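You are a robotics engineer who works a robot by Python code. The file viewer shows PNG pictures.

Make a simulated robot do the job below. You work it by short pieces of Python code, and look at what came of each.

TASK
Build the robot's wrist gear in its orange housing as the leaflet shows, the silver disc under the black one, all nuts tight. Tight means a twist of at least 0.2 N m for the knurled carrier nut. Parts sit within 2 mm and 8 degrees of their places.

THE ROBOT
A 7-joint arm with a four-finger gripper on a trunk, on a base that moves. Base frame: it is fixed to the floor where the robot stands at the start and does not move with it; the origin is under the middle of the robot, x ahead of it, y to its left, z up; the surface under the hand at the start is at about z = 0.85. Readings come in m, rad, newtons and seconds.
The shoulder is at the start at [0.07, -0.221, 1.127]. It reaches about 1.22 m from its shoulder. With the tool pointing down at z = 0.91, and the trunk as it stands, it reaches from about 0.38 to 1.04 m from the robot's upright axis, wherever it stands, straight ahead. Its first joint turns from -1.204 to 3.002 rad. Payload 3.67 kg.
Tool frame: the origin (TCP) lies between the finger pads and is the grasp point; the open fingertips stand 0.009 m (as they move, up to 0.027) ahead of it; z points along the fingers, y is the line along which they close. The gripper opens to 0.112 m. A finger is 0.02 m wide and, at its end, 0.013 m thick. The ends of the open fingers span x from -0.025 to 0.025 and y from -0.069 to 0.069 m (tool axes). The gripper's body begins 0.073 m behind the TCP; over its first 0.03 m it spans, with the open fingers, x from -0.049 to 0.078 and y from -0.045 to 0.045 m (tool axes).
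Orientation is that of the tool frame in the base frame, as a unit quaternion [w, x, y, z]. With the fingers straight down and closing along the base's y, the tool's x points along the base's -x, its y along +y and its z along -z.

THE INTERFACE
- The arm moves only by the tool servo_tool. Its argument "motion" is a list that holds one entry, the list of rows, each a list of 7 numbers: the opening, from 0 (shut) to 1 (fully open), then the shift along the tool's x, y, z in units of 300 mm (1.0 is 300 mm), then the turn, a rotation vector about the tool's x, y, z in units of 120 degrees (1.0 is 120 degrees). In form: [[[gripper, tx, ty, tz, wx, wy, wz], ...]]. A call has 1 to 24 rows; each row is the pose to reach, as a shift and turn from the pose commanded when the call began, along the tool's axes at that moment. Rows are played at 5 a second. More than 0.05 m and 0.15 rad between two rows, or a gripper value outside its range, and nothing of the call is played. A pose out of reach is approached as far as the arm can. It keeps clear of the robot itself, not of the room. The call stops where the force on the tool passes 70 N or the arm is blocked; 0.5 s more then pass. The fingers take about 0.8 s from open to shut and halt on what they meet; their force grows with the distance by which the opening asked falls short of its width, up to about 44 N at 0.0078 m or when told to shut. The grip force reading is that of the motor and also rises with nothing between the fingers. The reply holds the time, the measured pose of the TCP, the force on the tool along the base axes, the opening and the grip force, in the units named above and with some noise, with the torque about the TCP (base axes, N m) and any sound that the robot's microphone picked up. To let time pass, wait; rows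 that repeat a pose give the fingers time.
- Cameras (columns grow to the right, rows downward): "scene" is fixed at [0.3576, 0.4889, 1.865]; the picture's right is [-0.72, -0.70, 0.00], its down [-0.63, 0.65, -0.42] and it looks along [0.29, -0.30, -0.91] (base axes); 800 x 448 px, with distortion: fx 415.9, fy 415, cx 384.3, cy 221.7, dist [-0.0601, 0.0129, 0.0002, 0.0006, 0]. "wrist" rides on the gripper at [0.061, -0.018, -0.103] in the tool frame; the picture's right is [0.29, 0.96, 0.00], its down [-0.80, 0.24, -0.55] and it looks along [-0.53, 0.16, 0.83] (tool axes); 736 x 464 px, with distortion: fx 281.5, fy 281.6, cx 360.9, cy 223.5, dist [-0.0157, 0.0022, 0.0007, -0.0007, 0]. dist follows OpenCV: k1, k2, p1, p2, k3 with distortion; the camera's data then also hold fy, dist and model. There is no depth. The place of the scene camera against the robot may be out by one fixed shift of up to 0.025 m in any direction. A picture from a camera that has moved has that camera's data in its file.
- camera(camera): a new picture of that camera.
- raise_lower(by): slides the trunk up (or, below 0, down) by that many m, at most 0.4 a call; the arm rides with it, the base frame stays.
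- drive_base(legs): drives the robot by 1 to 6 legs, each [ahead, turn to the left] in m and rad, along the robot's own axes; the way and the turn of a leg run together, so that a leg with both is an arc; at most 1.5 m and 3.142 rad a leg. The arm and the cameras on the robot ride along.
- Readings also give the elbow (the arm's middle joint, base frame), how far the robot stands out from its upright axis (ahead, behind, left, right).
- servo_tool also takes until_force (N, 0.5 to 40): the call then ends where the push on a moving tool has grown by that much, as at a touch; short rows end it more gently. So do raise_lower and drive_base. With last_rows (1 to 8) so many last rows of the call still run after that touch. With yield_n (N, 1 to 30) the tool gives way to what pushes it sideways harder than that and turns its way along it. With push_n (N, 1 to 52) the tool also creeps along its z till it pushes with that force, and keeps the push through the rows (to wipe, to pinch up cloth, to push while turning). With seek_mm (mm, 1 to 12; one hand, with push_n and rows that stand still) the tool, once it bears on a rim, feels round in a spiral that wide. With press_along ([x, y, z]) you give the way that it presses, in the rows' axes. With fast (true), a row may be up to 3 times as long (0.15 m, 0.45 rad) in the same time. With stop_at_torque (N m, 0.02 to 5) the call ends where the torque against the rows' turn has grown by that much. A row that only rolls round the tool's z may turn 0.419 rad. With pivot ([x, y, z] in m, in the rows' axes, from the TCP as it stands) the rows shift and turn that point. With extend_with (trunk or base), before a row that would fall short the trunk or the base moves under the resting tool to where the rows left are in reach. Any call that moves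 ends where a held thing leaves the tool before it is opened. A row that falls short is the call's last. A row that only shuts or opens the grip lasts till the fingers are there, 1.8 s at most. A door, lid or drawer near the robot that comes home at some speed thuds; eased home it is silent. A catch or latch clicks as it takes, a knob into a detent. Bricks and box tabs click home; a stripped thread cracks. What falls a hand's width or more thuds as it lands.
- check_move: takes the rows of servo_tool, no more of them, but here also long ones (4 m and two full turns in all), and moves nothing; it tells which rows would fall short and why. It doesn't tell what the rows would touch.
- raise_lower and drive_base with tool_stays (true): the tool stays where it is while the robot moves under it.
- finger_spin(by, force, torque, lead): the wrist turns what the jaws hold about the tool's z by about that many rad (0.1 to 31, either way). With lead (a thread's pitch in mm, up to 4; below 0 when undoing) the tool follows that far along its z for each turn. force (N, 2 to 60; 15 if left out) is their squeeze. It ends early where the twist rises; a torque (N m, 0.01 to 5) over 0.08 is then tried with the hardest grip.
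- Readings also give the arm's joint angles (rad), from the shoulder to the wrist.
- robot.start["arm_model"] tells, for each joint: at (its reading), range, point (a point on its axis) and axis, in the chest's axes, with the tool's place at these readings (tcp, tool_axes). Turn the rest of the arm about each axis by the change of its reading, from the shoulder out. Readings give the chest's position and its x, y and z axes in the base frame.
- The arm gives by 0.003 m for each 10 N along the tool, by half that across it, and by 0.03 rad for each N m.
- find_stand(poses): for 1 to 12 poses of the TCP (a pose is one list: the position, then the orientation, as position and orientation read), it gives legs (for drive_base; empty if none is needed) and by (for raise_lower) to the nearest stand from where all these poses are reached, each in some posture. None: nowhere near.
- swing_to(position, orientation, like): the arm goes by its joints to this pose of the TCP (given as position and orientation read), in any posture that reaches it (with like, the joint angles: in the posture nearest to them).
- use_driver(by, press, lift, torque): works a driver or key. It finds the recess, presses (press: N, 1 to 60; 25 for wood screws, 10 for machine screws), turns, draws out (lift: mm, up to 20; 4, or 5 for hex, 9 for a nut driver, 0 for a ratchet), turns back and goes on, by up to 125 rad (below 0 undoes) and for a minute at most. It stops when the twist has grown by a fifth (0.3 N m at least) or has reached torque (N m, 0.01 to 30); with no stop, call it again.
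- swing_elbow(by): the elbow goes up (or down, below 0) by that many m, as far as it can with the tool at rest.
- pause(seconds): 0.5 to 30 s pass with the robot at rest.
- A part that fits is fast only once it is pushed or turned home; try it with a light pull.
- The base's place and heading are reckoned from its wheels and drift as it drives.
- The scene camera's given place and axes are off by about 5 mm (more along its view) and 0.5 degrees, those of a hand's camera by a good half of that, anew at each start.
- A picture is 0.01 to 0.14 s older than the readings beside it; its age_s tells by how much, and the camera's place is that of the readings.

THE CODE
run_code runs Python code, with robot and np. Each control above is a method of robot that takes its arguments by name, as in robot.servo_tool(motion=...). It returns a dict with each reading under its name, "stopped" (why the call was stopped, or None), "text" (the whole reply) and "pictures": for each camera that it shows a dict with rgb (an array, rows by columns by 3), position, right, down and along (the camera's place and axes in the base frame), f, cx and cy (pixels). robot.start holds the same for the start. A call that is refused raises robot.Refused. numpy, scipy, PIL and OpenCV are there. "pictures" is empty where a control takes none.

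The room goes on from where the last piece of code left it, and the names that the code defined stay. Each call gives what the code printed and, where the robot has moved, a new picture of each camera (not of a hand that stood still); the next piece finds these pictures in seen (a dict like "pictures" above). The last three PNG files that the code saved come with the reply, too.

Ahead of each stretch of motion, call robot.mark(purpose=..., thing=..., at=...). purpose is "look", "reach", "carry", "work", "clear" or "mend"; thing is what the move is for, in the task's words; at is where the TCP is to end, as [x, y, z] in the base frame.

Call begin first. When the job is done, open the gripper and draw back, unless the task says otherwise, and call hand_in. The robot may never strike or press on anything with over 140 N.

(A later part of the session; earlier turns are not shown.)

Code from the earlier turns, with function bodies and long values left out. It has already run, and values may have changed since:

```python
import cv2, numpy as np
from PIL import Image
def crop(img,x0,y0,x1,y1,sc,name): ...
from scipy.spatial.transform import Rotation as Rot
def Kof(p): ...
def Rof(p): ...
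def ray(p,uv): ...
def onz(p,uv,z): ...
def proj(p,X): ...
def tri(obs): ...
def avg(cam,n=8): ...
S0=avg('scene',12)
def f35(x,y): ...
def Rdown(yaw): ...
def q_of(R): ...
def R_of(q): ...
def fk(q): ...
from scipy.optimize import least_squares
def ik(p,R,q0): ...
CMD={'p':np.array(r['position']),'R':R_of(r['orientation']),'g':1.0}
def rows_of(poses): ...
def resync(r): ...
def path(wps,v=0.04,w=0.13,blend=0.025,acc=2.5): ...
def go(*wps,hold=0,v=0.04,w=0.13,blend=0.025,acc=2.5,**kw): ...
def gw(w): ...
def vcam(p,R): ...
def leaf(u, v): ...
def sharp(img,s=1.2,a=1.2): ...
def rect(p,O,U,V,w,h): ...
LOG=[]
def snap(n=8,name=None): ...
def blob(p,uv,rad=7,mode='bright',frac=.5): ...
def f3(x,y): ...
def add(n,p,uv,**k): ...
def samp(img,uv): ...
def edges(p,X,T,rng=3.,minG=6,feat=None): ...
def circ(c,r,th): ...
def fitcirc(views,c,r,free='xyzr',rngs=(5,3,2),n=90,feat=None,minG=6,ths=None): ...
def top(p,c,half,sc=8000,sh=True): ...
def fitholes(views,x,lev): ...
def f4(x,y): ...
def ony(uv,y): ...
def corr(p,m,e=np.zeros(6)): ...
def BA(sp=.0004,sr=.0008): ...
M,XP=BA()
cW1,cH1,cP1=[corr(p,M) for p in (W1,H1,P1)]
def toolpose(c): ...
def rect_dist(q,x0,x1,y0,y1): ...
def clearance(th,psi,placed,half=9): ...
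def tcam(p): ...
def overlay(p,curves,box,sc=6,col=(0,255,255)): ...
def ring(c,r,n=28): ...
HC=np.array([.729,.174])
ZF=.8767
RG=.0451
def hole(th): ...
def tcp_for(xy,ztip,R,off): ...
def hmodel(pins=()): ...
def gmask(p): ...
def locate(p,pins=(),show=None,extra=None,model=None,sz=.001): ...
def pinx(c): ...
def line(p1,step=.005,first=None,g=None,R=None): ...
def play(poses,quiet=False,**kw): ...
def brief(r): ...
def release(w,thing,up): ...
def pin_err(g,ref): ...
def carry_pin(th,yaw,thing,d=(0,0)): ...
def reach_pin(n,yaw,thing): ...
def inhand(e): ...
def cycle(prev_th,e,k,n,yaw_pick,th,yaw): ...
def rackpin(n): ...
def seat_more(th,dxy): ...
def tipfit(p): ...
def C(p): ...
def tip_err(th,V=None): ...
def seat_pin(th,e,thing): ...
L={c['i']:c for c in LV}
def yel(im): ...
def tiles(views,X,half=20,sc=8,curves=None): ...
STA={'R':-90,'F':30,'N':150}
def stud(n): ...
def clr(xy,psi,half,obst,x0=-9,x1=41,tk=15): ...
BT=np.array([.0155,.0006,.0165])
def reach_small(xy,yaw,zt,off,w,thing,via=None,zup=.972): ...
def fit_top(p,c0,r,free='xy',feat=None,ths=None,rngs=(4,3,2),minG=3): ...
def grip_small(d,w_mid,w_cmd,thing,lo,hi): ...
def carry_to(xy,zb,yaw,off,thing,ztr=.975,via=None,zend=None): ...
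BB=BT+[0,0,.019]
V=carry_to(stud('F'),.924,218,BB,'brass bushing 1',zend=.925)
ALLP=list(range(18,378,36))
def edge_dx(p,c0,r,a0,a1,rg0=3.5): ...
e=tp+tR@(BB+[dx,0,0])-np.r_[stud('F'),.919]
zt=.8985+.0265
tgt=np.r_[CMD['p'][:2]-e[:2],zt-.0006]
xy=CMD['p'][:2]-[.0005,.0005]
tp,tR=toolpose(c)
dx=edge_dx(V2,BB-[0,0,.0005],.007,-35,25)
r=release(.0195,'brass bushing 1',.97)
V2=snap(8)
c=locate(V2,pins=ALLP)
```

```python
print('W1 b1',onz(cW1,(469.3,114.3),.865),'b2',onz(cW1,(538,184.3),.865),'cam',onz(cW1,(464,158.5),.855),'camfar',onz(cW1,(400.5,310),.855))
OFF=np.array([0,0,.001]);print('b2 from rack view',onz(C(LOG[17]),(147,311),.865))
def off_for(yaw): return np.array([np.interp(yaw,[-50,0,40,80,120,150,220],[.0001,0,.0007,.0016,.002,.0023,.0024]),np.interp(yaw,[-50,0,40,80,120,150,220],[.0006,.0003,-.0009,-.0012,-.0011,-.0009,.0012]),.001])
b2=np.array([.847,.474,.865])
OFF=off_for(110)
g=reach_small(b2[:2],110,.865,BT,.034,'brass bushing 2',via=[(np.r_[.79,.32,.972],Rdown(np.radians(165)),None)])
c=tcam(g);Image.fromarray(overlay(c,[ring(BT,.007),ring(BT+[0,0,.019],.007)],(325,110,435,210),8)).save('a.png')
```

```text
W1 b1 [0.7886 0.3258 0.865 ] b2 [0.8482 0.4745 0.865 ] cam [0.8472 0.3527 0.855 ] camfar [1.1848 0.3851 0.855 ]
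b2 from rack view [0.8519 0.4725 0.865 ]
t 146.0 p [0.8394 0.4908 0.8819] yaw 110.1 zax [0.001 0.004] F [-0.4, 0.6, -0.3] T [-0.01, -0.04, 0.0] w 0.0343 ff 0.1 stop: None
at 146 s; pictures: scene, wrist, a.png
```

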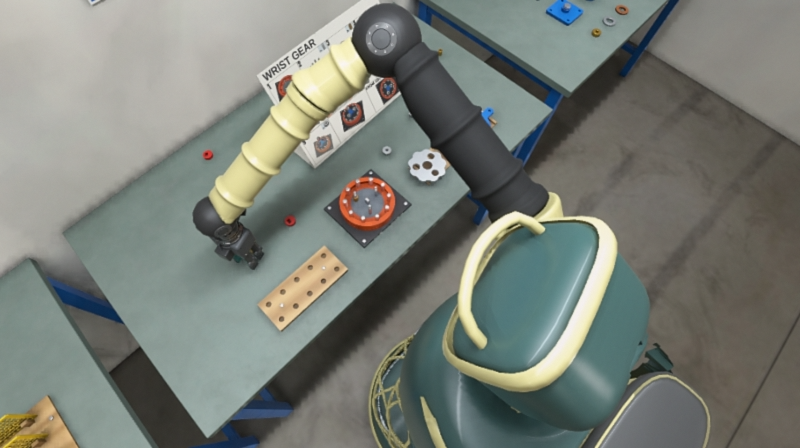

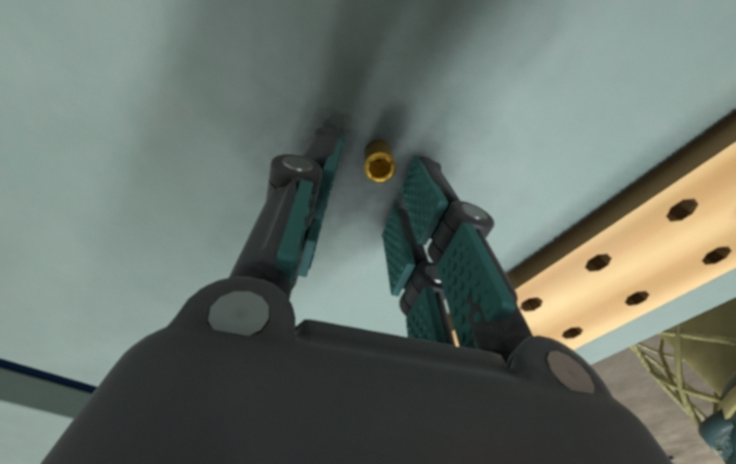

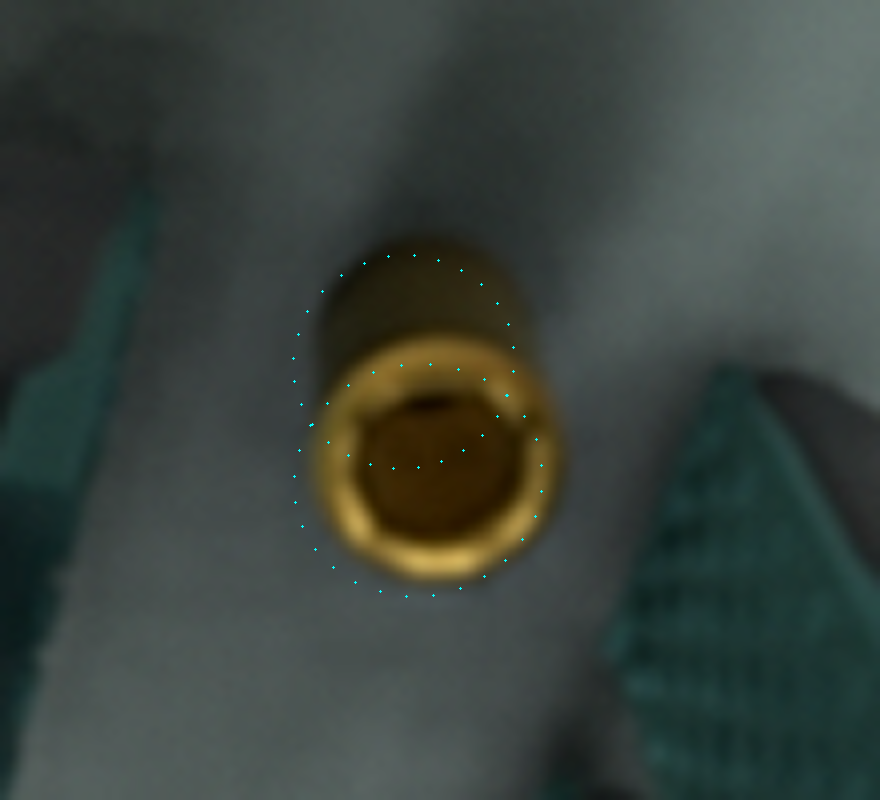

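```python
x,res,n=fit_top(g,onz(tcam(g),(379.5,167),BT[2]),.007,'xyr',yel);print(x,res,n)
grip_small(np.array([0,x[1]-.0003]),.022,.008,'brass bushing 2',.0125,.0155)
BBx=np.r_[x[0],.0002,BB[2]]
V=carry_to(stud('R'),.924,112,BBx,'brass bushing 2',zend=.929)
def bush_err(V,n):
    c=locate(V,pins=ALLP);tp,tR=toolpose(c)
    dx=edge_dx(V,BBx-[0,0,.0005],.007,-35,25);b=BBx+[dx+.0004,0,0]
    e=tp+tR@b-np.r_[stud(n),.919];print(c['fit'],(tp-CMD['p'])*1000,'dx',dx*1000,'e',e*1000)
    Image.fromarray(overlay(c,[tp+ring(b-[0,0,.019],.007)@tR.T,tp+ring(b,.007)@tR.T,ring(np.r_[stud(n),ZF],.004),ring(np.r_[HC,ZF],RG,90)],(300,80,460,220),6)).save('a.png')
    return e
e=bush_err(V,'R')
```

```text
[0.0171 0.0013 0.0165 0.007 ] 0.20440571388067014 90
t 147.1 p [0.8396 0.4898 0.8823] yaw 110.1 zax [0.    0.007] F [-0.7, 0.0, 0.2] T [-0.02, 0.03, 0.0] w 0.014 ff 29.0 stop: None
t 151.3 p [0.7188 0.1582 0.9593] yaw 112.2 zax [-0.002  0.001] F [0.6, -0.2, 0.6] T [-0.02, -0.02, 0.0] w 0.014 ff 29.0 stop: None
(array([ 0.5608, -0.6704, -0.0975]), 98, 0.12, 91) [ 2.4608 -1.7954  0.9025] dx -0.888679905784403 e [ 0.3784 -0.1756  4.8845]
at 151 s; pictures: scene, wrist, a.png
```

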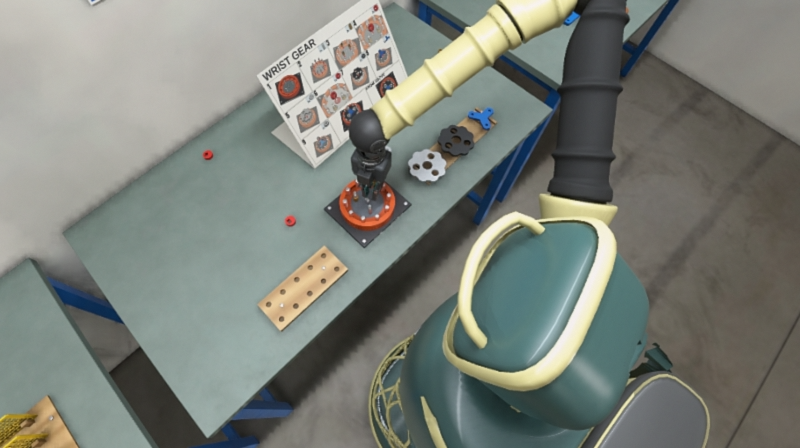

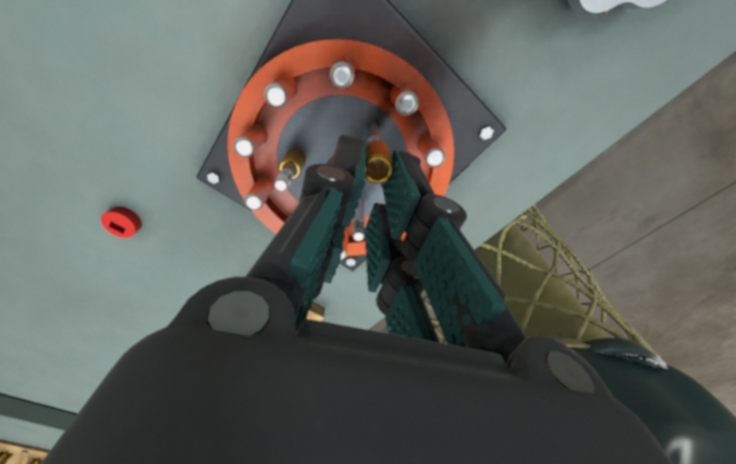

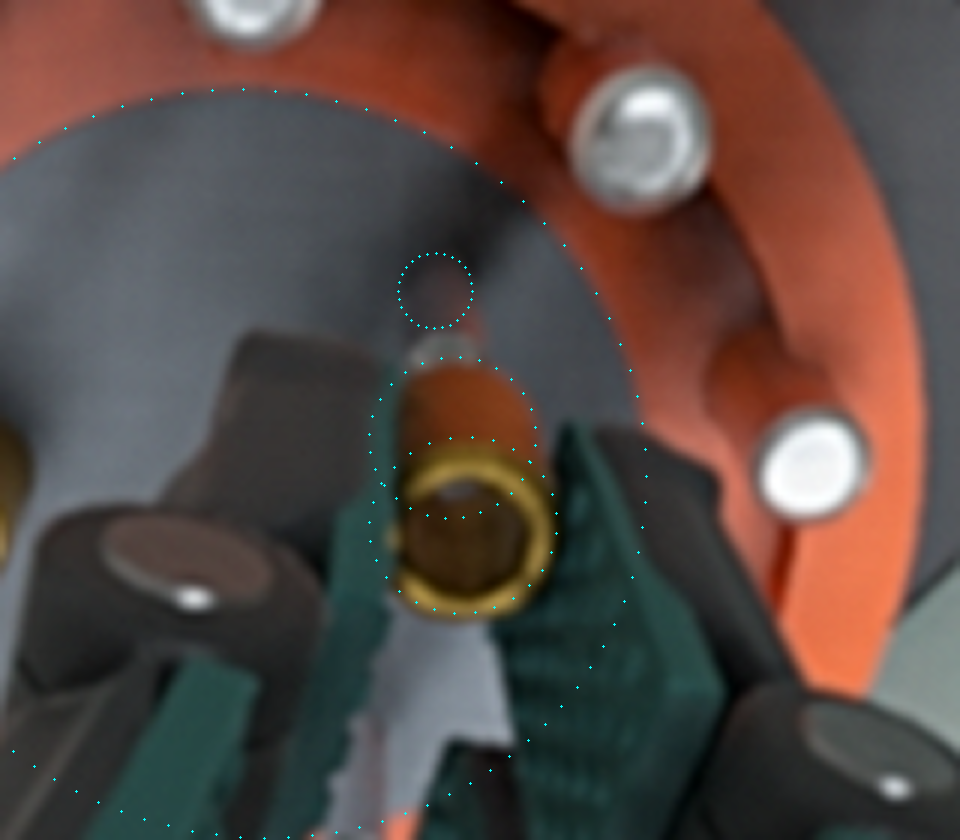

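```python
def slide(e,zend,f=9,step=.0035):
    xy=CMD['p'][:2]-e[:2];z0=CMD['p'][2]
    n=int(np.ceil((z0-.002-zend)/step))
    return play([(np.r_[xy,z],CMD['R'],CMD['g']) for z in np.linspace(z0-.002,zend,n+1)],until_force=f)
r=slide(e,.9285)
V2=snap(6);crop(sharp(V2['rgb']),280,60,480,280,4,'a.png')
```

```text
t 153.6 p [0.719  0.1584 0.9302] yaw 112.2 zax [ 0. -0.] F [1.8, -1.0, 0.3] T [-0.02, -0.05, -0.01] w 0.014 ff 28.8 stop: None
at 154 s; pictures: scene, wrist, a.png
```

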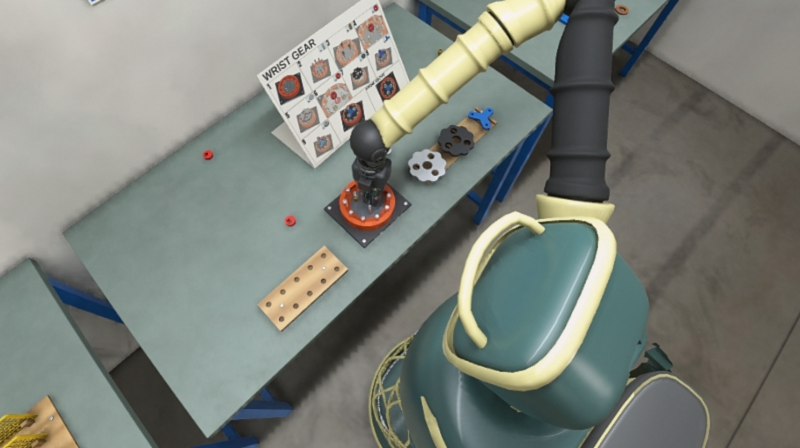

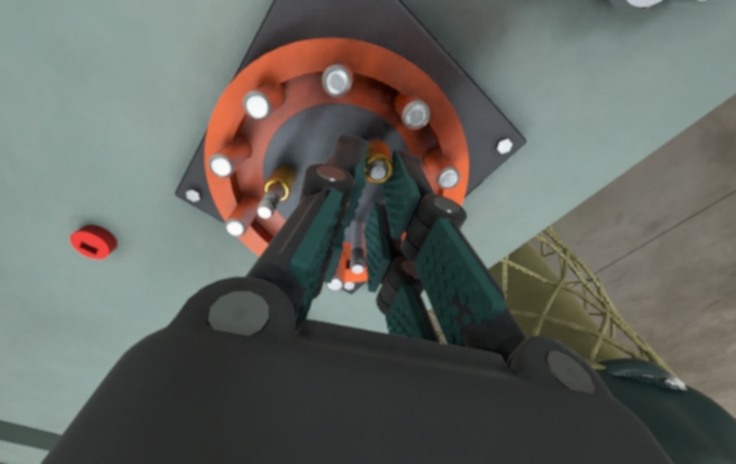

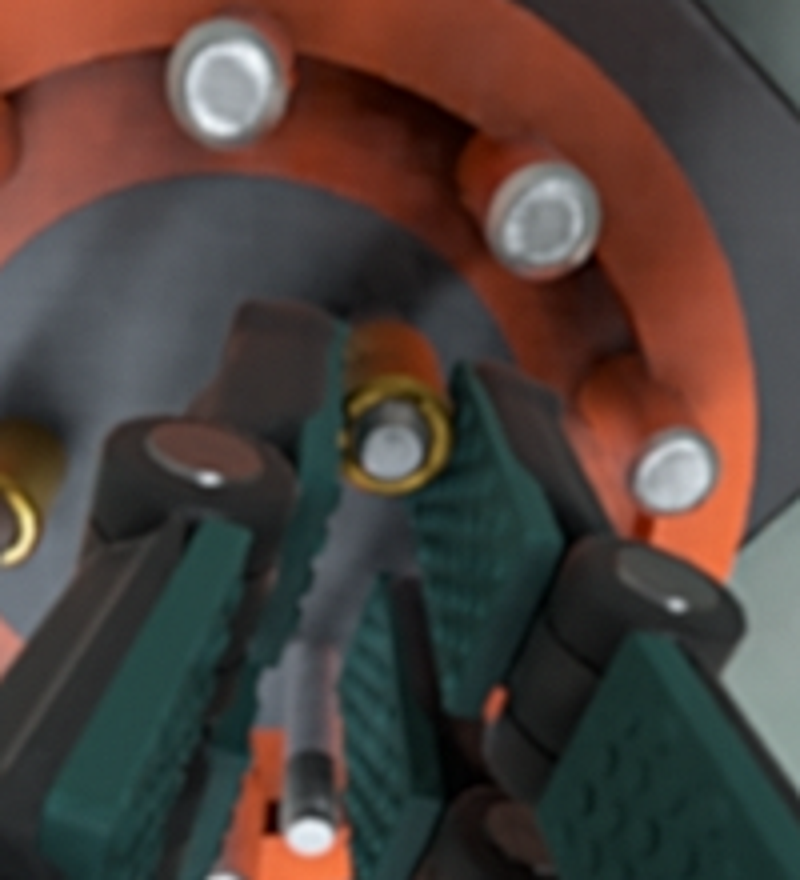

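```python
OFF=off_for(218);Lb=[locate(LOG[i],pins=ALLP) for i in (37,39)];OFF=off_for(112)
print([ (i,p['cp'].round(3).tolist()) for i,p in enumerate(LOG) if i>35])
n1,res=tri([(L[9],(186,159)),(L[12],(133.5,114)),(L[15],(52,48)),(Lb[0],(539,249)),(Lb[1],(558.5,273))]);print('nut1',n1,res)
n2=onz(cW1,(85.5,52.5),n1[2]);n3=onz(cW1,(42.5,66.5),n1[2]);print(n2,n3,onz(cW1,(218,58.5),n1[2]),onz(Lb[0],(611,319),n1[2]),onz(Lb[0],(646,333),n1[2]))
KN=[(XP['boltFR'],(371,172.4)),(XP['boltFL'],(329,207.5)),(XP['boltNL'],(363.6,240.8)),(np.r_[.6603,.0965,.861],(405.4,203.1)),(n1,(386.4,149.7)),(n2,(412.7,112.6)),(n3,(417.3,96.9)),(np.r_[.7885,.325,.865],(311,226.2)),(np.r_[.847,.4735,.865],(253,249.3)),(np.r_[.8473,.3527,.855],(289.6,220.2)),(np.r_[1.1848,.385,.855],(207.6,154.1)),(XP['N4'],(279,316.8)),(XP['F0'],(322.2,252.2))]
def scam(y):
    c=dict(S0);Mx=Rot.from_rotvec(y[3:]).as_matrix()@Rof(S0);c.update(position=S0['position']+y[:3],right=Mx[:,0],down=Mx[:,1],along=Mx[:,2]);return c
s=least_squares(lambda y:np.r_[(proj(scam(y),[k[0] for k in KN])-[k[1] for k in KN]).ravel(),y[:3]/.05,y[3:]/.03],np.zeros(6),loss='soft_l1',x_scale=.01)
SC=scam(s.x);print(s.x,s.fun[:26].round(1))
b3=onz(SC,(439.8,50.3),.865);print('b3',b3,onz(Lb[0],(731,388),.865))
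crop(S0['rgb'],425,35,455,65,20,'a.png')
```

```text
[(36, [0.772, 0.323, 0.88]), (37, [0.742, 0.182, 0.958]), (38, [0.743, 0.18, 0.953]), (39, [0.742, 0.18, 0.924]), (40, [0.742, 0.18, 0.924]), (41, [0.84, 0.49, 0.88]), (42, [0.721, 0.159, 0.958]), (43, [0.72, 0.159, 0.928])]
nut1 [0.8193 0.0063 0.8578] [array([-1.2, -0.4]), array([0.4, 0.1]), array([2.1, 2.2]), array([0. , 0.3]), array([-0.7,  0.3])]
[ 0.8571 -0.1454  0.8578] [ 0.8884 -0.2     0.8578] [0.8189 0.0078 0.8578] [ 0.8576 -0.1466  0.8578] [ 0.888  -0.2011  0.8578]
[-0.0093  0.0127  0.0115  0.0071  0.0138  0.0047] [-0.4  0.   0.1 -0.2  0.1 -0.2 -0.1 -0.1  0.4 -0.2  0.1  0.   0.1  0.2 -0.   0.4  0.3  0.  -0.1  0.5 -0.2 -0.  -0.1 -0.2 -0.2 -0.2]
b3 [ 0.9667 -0.3939  0.865 ] [ 0.971  -0.4074  0.865 ]
at 154 s; pictures: a.png
```

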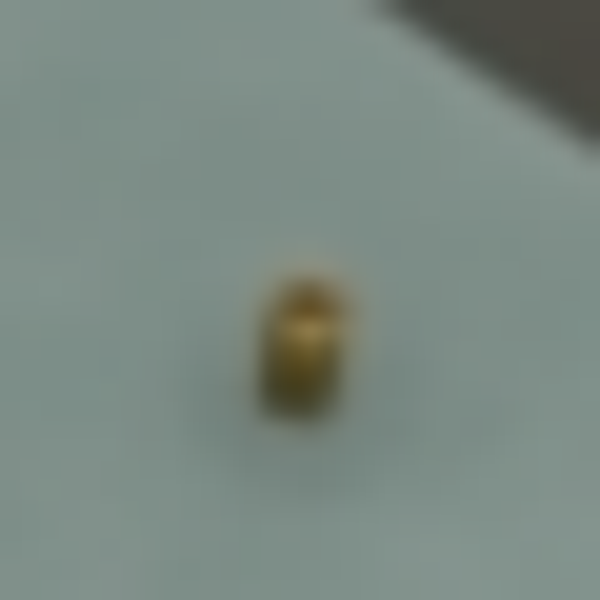

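```python
b3=onz(SC,(439.9,49.5),.865);print(b3)
r=release(.0195,'brass bushing 2',.97);brief(r)
V2=snap(6);c=locate(V2,pins=ALLP)
im0=overlay(c,[ring(np.r_[stud('R'),ZF+.019],.007),ring(np.r_[stud('R'),ZF],.007)],(325,110,435,210),6)
OFF=off_for(-40)
g=reach_small(b3[:2],-40,.865,BT,.044,'brass bushing 3',via=[(np.r_[.81,-.2,.975],Rdown(np.radians(10)),None)])
c=tcam(g);Image.fromarray(np.hstack([im0,overlay(c,[ring(BT,.007),ring(BT+[0,0,.019],.007)],(325,110,435,210),6)])).save('a.png')
```

```text
[ 0.9689 -0.3968  0.865 ]
t 154.4 p [0.7191 0.1581 0.9299] yaw 112.2 zax [ 0. -0.] F [0.2, 0.8, 0.1] T [-0.04, -0.01, -0.02] w 0.0187 ff 0.0 stop: None
    mean force: [0.34, -0.38, -0.1]
t 162.3 p [ 0.9798 -0.4081  0.8795] yaw -40.0 zax [-0.002  0.007] F [-1.0, 1.0, -0.4] T [-0.04, -0.03, 0.0] w 0.0433 ff 0.1 stop: None
at 162 s; pictures: scene, wrist, a.png
```

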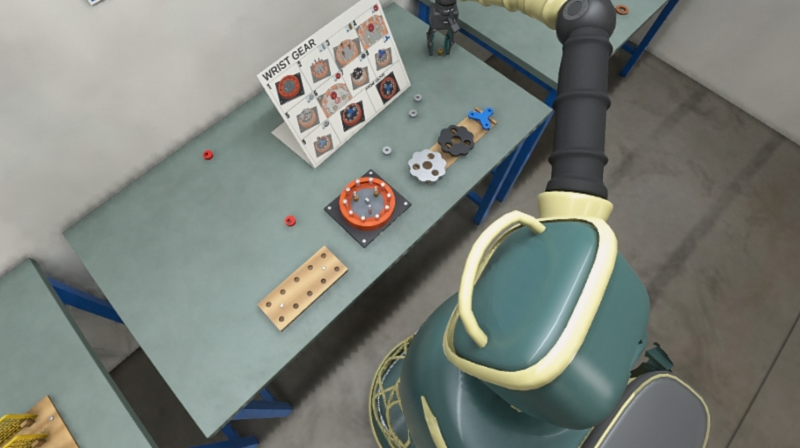

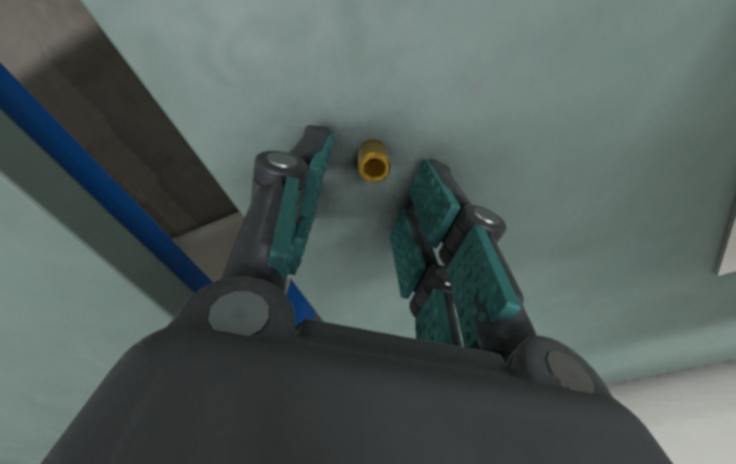

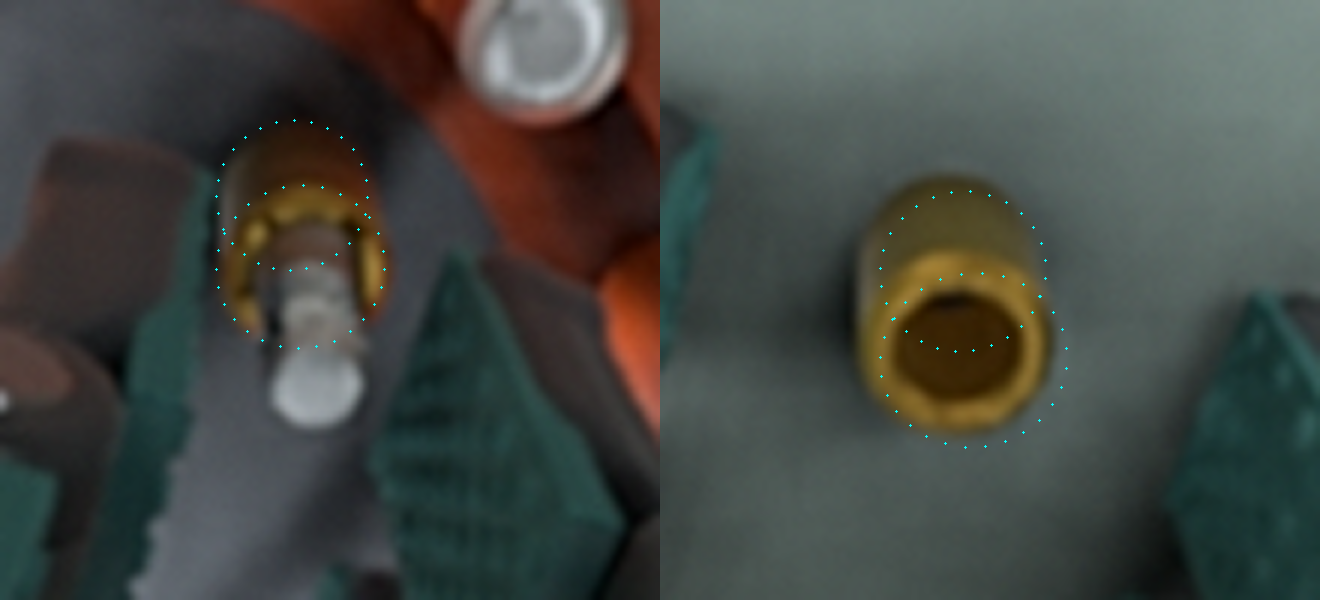

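```python
x,res,n=fit_top(g,onz(tcam(g),(374,167),BT[2]),.007,'xyr',yel);print(x,res,n)
grip_small(np.array([0,x[1]-.0003]),.024,.008,'brass bushing 3',.0125,.0155)
BBx=np.r_[x[0],.0002,BB[2]]
V=carry_to(stud('N'),.924,-38,BBx,'brass bushing 3',zend=.929,via=[(np.r_[.81,-.2,.978],Rdown(np.radians(-39)),None)])
e=bush_err(V,'N')
```

```text
[ 0.0165 -0.0011  0.0165  0.0071] 0.12436547455984187 90
t 164.2 p [ 0.9801 -0.4093  0.8809] yaw -39.9 zax [0.001 0.004] F [-0.3, -0.3, -0.4] T [0.02, 0.04, 0.02] w 0.0139 ff 25.1 stop: None
t 171.3 p [0.7139 0.1797 0.96  ] yaw -38.0 zax [-0.002  0.005] F [-0.2, 0.0, -0.1] T [0.0, -0.01, -0.01] w 0.0139 ff 25.9 stop: None
(array([-0.5564,  0.7661, -0.22  ]), 92, 0.06, 92) [-0.4764  1.3061  0.78  ] dx -0.360906151461911 e [-0.5985  0.9729  4.8378]
at 171 s; pictures: scene, wrist, a.png
```

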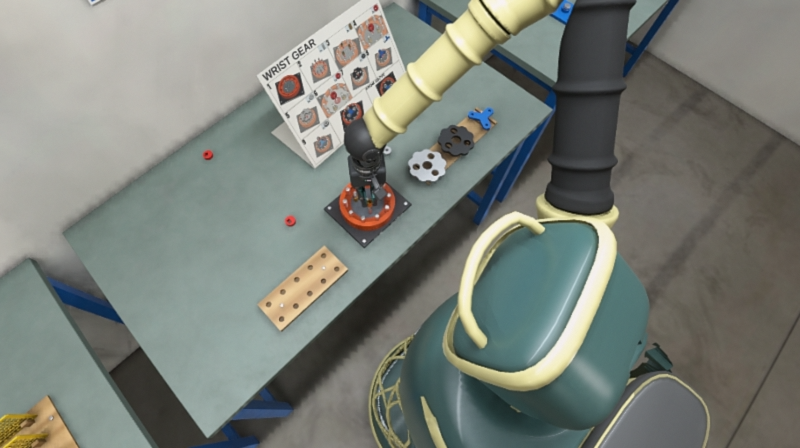

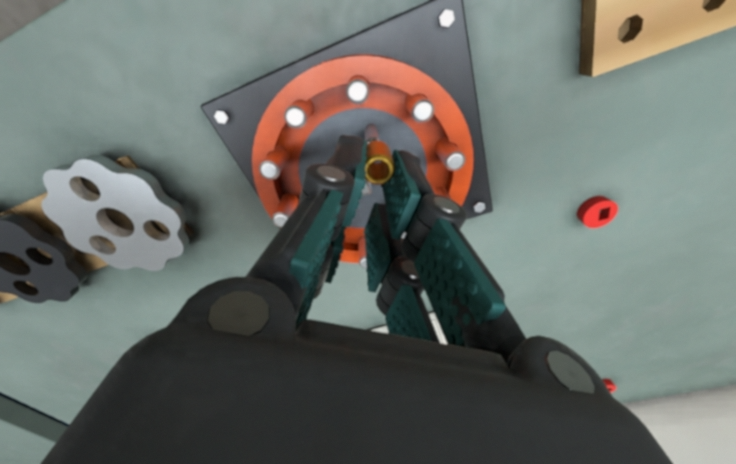

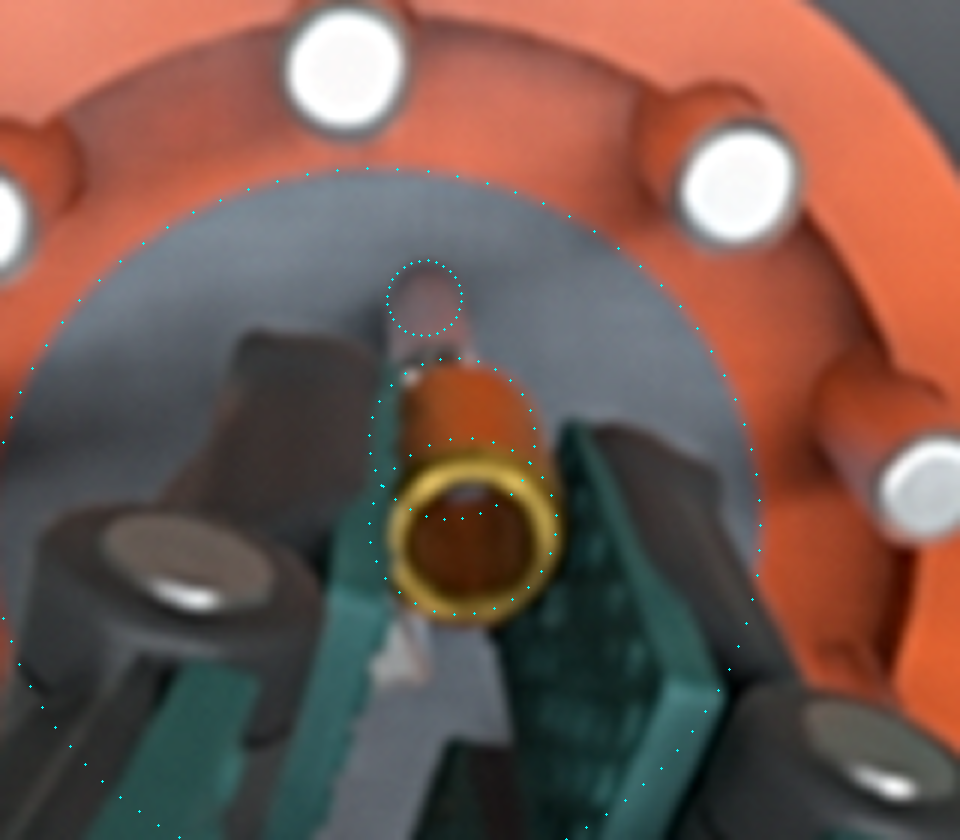

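```python
r=slide(e,.9285)
V2=snap(6);crop(sharp(V2['rgb']),280,60,480,280,4,'a.png')
```

```text
t 173.7 p [0.7149 0.1787 0.9299] yaw -38.0 zax [-0.001  0.004] F [2.8, -2.0, 1.0] T [-0.08, -0.03, 0.01] w 0.0139 ff 25.1 stop: None
at 174 s; pictures: scene, wrist, a.png
```

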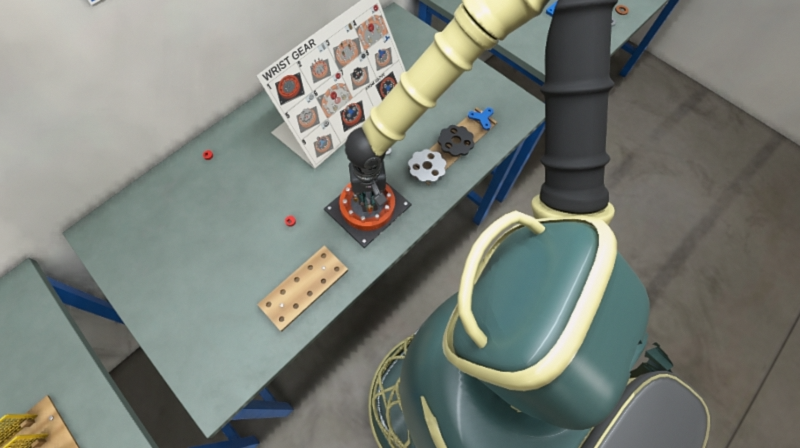

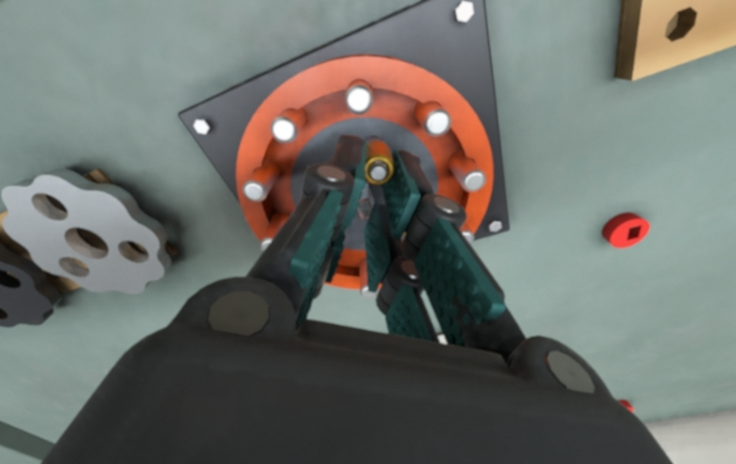

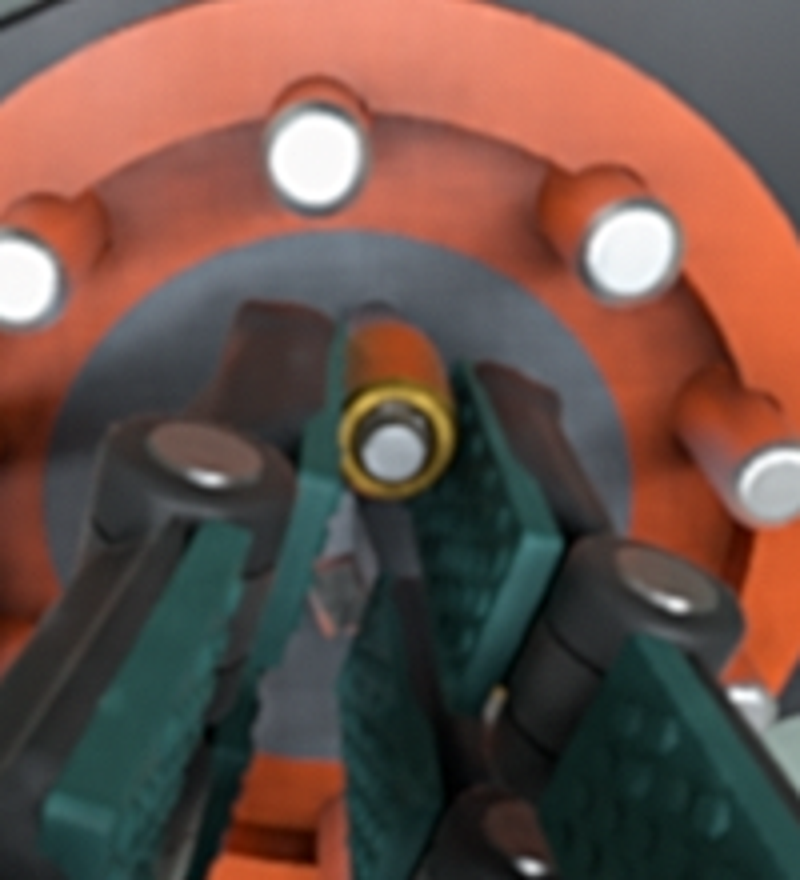

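```python
c1=np.array([.8475,.3528,.855])
ims=[top(c,c1,.02,12000) for c in (cW1,L[24],L[25],L[15])]
Image.fromarray(np.hstack(ims)).save('a.png')
def clr2(xy,psi,gx,half,obst):
    c,s=np.cos(np.radians(psi)),np.sin(np.radians(psi));Rm=np.array([[c,s],[-s,c]]);m=99
    for o,rad,tk in obst:
        q=Rm@(o-xy)*1000
        for x0,x1 in ((gx-24.7,gx-5),(gx+5,gx+24.7)):
            m=min(m,rect_dist([q[0],abs(q[1])],x0,x1,half-3,half+tk)-rad)
    return m
OBST=[(hole(t),6,15) for t in ALLP]+[(stud(n),7,14) for n in STA]+[(stud(n),4,17) for n in STA]
for name,cy in (('cam1',-.003),('cam2',.003)):
    for gx in (0,12,15,17,19):
        v=sorted([(round(clr2(HC+[0,cy],psi,gx,15.5,OBST),1),psi) for psi in range(-90,270,2)],reverse=True)
        best=[];
        for a,b in v:
            if all(abs(b-q[1])>15 for q in best): best.append((float(a),b))
        print(name,gx,best[:5])
```

```text
cam1 0 [(-3.9, 248), (-3.9, 180), (-3.9, 68), (-3.9, 0), (-4.0, 110)]
cam1 12 [(-0.8, -90), (-1.4, 268), (-2.9, 48), (-3.1, 132), (-4.0, -72)]
cam1 15 [(0.6, 266), (0.2, -86), (-2.2, 30), (-2.3, 150), (-2.5, 210)]
cam1 17 [(0.6, 262), (0.1, -82), (-0.2, 30), (-0.3, 150), (-2.9, 48)]
cam1 19 [(1.7, 150), (1.7, 30), (-0.1, -80), (-0.3, 258), (-2.3, 90)]
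cam2 0 [(-3.9, 180), (-3.9, 0), (-5.7, 122), (-5.7, -58), (-5.9, 238)]
cam2 12 [(-2.0, 168), (-2.1, 12), (-2.2, 150), (-2.3, 30), (-3.3, 90)]
cam2 15 [(0.8, 150), (0.7, 30), (-2.0, 168), (-2.1, 12), (-3.8, -90)]
cam2 17 [(2.7, 150), (2.6, 30), (-1.8, -90), (-2.0, 168), (-2.1, 12)]
cam2 19 [(2.2, 30), (2.1, 148), (0.2, -90), (-0.4, 268), (-1.6, 166)]
at 174 s; pictures: a.png
```

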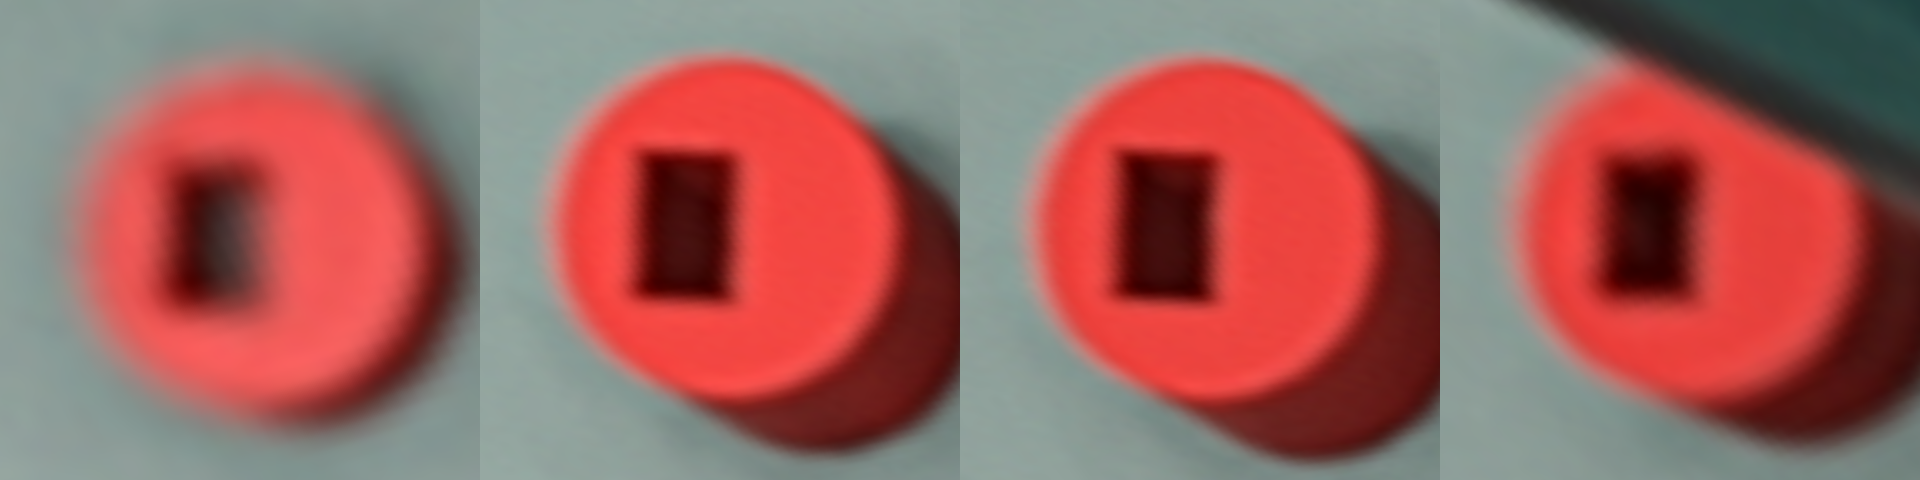

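```python
for name,cy in (('cam1',-.003),('cam2',.003)):
    for gx in (17,18,19,20,21):
        print(name,gx,[(psi,[float(round(clr2(HC+[0,cy],psi,gx,14,o),1)) for o in (OBST[:10],OBST[10:13],OBST[13:])]) for psi in (26,28,30,32,34)])
r=release(.0195,'brass bushing 3',.97)
V2=snap(6);c=locate(V2,pins=ALLP)
im0=overlay(c,[ring(np.r_[stud('N'),ZF+.019],.007),ring(np.r_[stud('N'),ZF],.007)],(325,110,435,210),6)
CT=np.array([.0195,.0003,.022])
OFF=off_for(30)
g=reach_small(np.array([.8475,.3525]),28.5,.855,CT,.046,'red cam 1')
c=tcam(g);Image.fromarray(np.hstack([im0,overlay(c,[ring(CT,.014),ring(CT+[0,0,.009],.014)],(325,110,435,210),6)])).save('a.png')
```

```text
cam1 17 [(26, [3.2, -1.7, 1.3]), (28, [4.6, -0.8, 2.2]), (30, [6.0, 0.1, 2.7]), (32, [7.4, -0.6, 1.6]), (34, [8.7, -1.3, 0.5])]
cam1 18 [(26, [3.1, -0.7, 2.3]), (28, [4.6, 0.2, 3.2]), (30, [6.0, 1.1, 3.7]), (32, [7.1, 0.3, 2.6]), (34, [7.9, -0.5, 1.5])]
cam1 19 [(26, [3.1, -0.7, 2.3]), (28, [4.3, 0.5, 3.5]), (30, [5.2, 1.7, 4.7]), (32, [6.1, 1.2, 3.6]), (34, [6.9, 0.4, 2.5])]
cam1 20 [(26, [2.3, -0.7, 2.3]), (28, [3.3, 0.5, 3.5]), (30, [4.2, 1.7, 4.7]), (32, [5.1, 2.1, 4.6]), (34, [5.9, 1.3, 3.5])]
cam1 21 [(26, [1.3, -0.7, 2.3]), (28, [2.3, 0.5, 3.5]), (30, [3.2, 1.7, 4.7]), (32, [4.1, 2.8, 5.6]), (34, [4.9, 2.2, 4.5])]
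cam2 17 [(26, [2.7, 1.7, 4.0]), (28, [3.5, 2.2, 5.1]), (30, [4.2, 1.1, 4.1]), (32, [4.9, 0.1, 3.1]), (34, [5.6, -1.0, 2.0])]
cam2 18 [(26, [1.7, 2.6, 5.0]), (28, [2.5, 2.2, 5.2]), (30, [3.2, 1.1, 4.1]), (32, [3.9, 0.1, 3.1]), (34, [4.6, -1.0, 2.0])]
cam2 19 [(26, [0.7, 3.3, 6.0]), (28, [1.5, 2.2, 5.2]), (30, [2.2, 1.1, 4.1]), (32, [2.9, 0.1, 3.1]), (34, [3.6, -1.0, 2.0])]
cam2 20 [(26, [-0.3, 3.3, 6.3]), (28, [0.5, 2.2, 5.2]), (30, [1.2, 1.1, 4.1]), (32, [1.9, 0.1, 3.1]), (34, [2.6, -1.0, 2.0])]
cam2 21 [(26, [-1.3, 3.3, 6.3]), (28, [-0.5, 2.2, 5.2]), (30, [0.2, 1.1, 4.1]), (32, [0.9, 0.1, 3.1]), (34, [1.6, -1.0, 2.0])]
t 177.8 p [0.8623 0.3631 0.876 ] yaw 28.6 zax [-0.002  0.001] F [-0.6, 0.5, 0.2] T [0.0, 0.0, 0.0] w 0.046 ff 0.1 stop: None
at 178 s; pictures: scene, wrist, a.png
```

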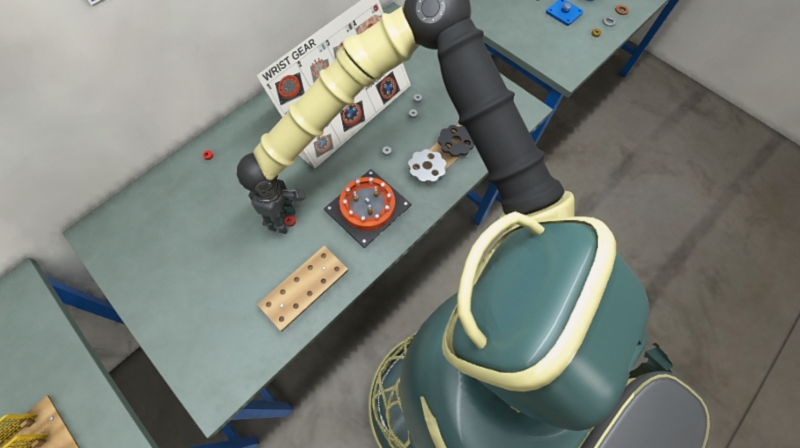

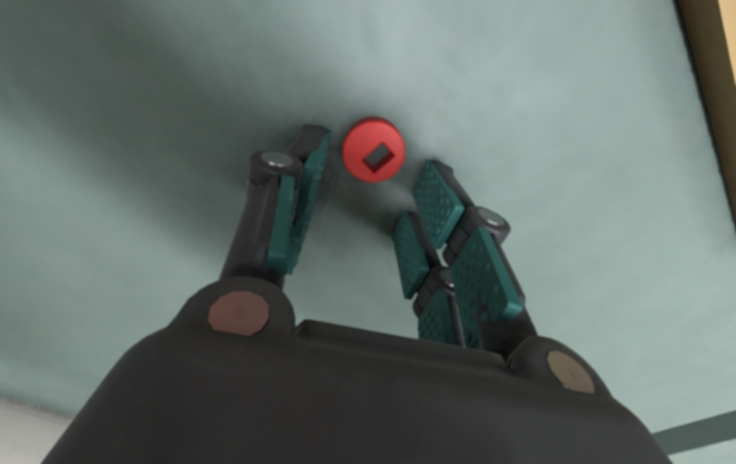

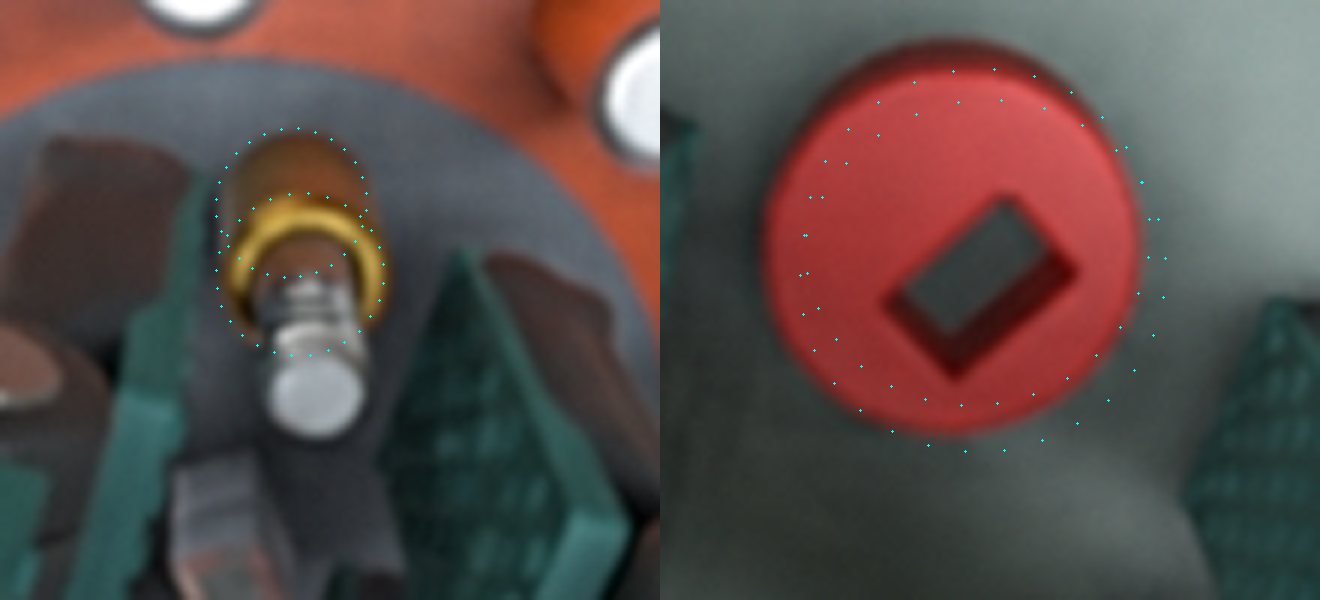

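```python
def red(im): return im[...,0]
def redness(im): return im[...,0]-im[...,1]
def campts(x,z,arc=(-180,180)):
    """x: centre x,y, angle of the slot's offset, radius, ecc, half width, half length"""
    u=np.array([np.cos(x[2]),np.sin(x[2]),0]);v=np.array([-u[1],u[0],0]);c=np.r_[x[:2],z]
    X,T=circ(c,x[3],np.radians(np.linspace(arc[0],arc[1],48,endpoint=False)));XX=[X];TT=[T];s=c+x[4]*u
    for sg in (-1,1):
        t=np.linspace(-.7,.7,9)[:,None];XX+=[s+sg*x[5]*u+t*x[6]*v];TT+=[np.tile(v,(9,1))]
        t=np.linspace(-.6,.6,5)[:,None];XX+=[s+sg*x[6]*v+t*x[5]*u];TT+=[np.tile(u,(5,1))]
    return np.vstack(XX),np.vstack(TT)
def fitcam(c,x0,z,free=range(7),arc=(-180,180),rngs=(4,2.5,2),mask=None):
    x=np.array(x0,float);free=list(free);sc=np.array([1e3,1e3,10,1e3,1e3,1e3,1e3])
    for rg in rngs:
        X,T=campts(x,z,arc);e_,n,ok=edges(c,X,T,rg,4,redness)
        if mask is not None: ok&=mask(X)
        def f(y):
            q=x.copy();q[free]=y/sc[free];return ((proj(c,campts(q,z,arc)[0])-e_)*n).sum(1)[ok]
        s=least_squares(f,x[free]*sc[free],loss='cauchy',f_scale=.3);x[free]=s.x/sc[free]
    return x,float(np.median(abs(s.fun))),int(ok.sum())
c=tcam(g);cc=onz(c,(373.5,151.5),.022);sl=onz(c,(378,157.5),.022);print(cc,sl)
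x,res,n=fitcam(c,[cc[0],cc[1],np.radians(118.5),.0143,.003,.0042,.0062],.022);print(x*[1e3,1e3,57.3,1e3,1e3,1e3,1e3],res,n)
Image.fromarray(overlay(c,[campts(x,.022)[0]],(325,105,425,195),9)).save('a.png')
```

```text
[ 0.0215 -0.0027  0.022 ] [0.0193 0.0002 0.022 ]
[ 20.7939  -2.5796 121.1769  14.4119   3.1003   4.1467   6.1773] 0.05206558710826067 76
at 178 s; pictures: a.png
```

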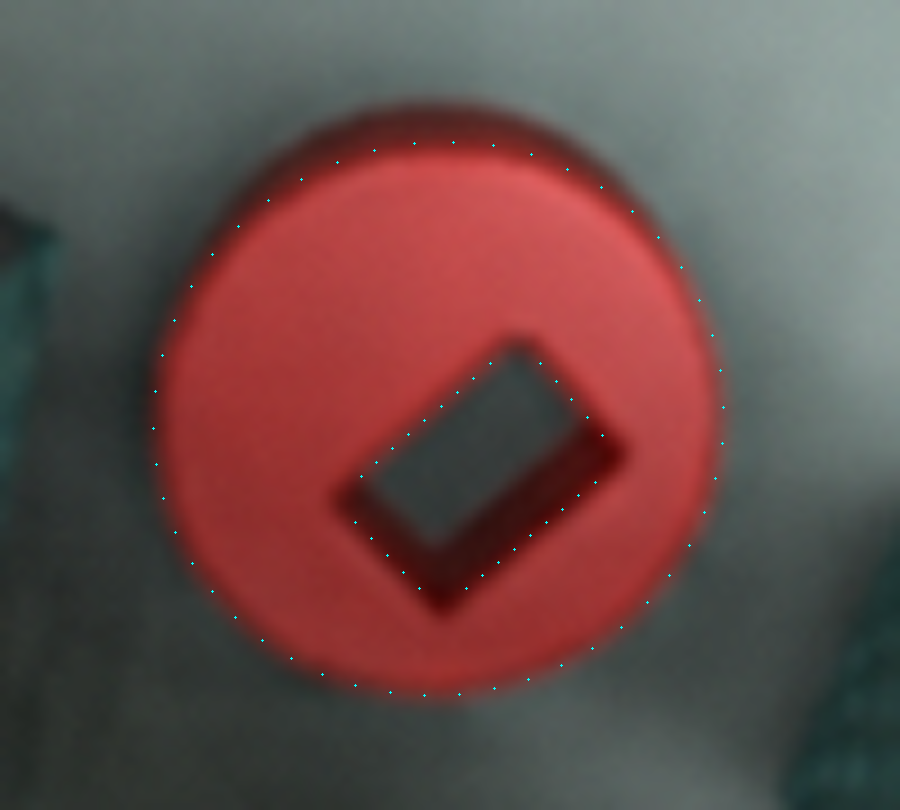

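```python
CMD_up=.0005
p=CMD['p']+CMD['R']@[.001,-.0029,-CMD_up];R=CMD['R']
robot.mark(purpose='reach',thing='red cam 1',at=p.tolist())
r=play([(p,R,gw(.044)),(p,R,gw(.036)),(p,R,gw(.019))])
g2=snap(8);c=tcam(g2);xc,res,n=fitcam(c,np.r_[.0198,.0003,x[2:]],.022,free=[0,1,2,3],arc=(-70,70));print(xc*[1e3,1e3,57.3,1e3,1e3,1e3,1e3],res,n)
Image.fromarray(overlay(c,[campts(xc,.022)[0]],(325,105,425,195),9)).save('a.png')
```

```text
t 179.1 p [0.8642 0.3605 0.8776] yaw 28.5 zax [-0.002  0.001] F [-0.2, 0.2, 0.3] T [0.01, -0.01, 0.0] w 0.0279 ff 43.5 stop: None
    mean force: [0.0, -0.26, -0.1]
[ 20.6132   0.4602 121.3808  14.3345   3.1003   4.1467   6.1773] 0.12307846566500255 73
at 179 s; pictures: scene, wrist, a.png
```

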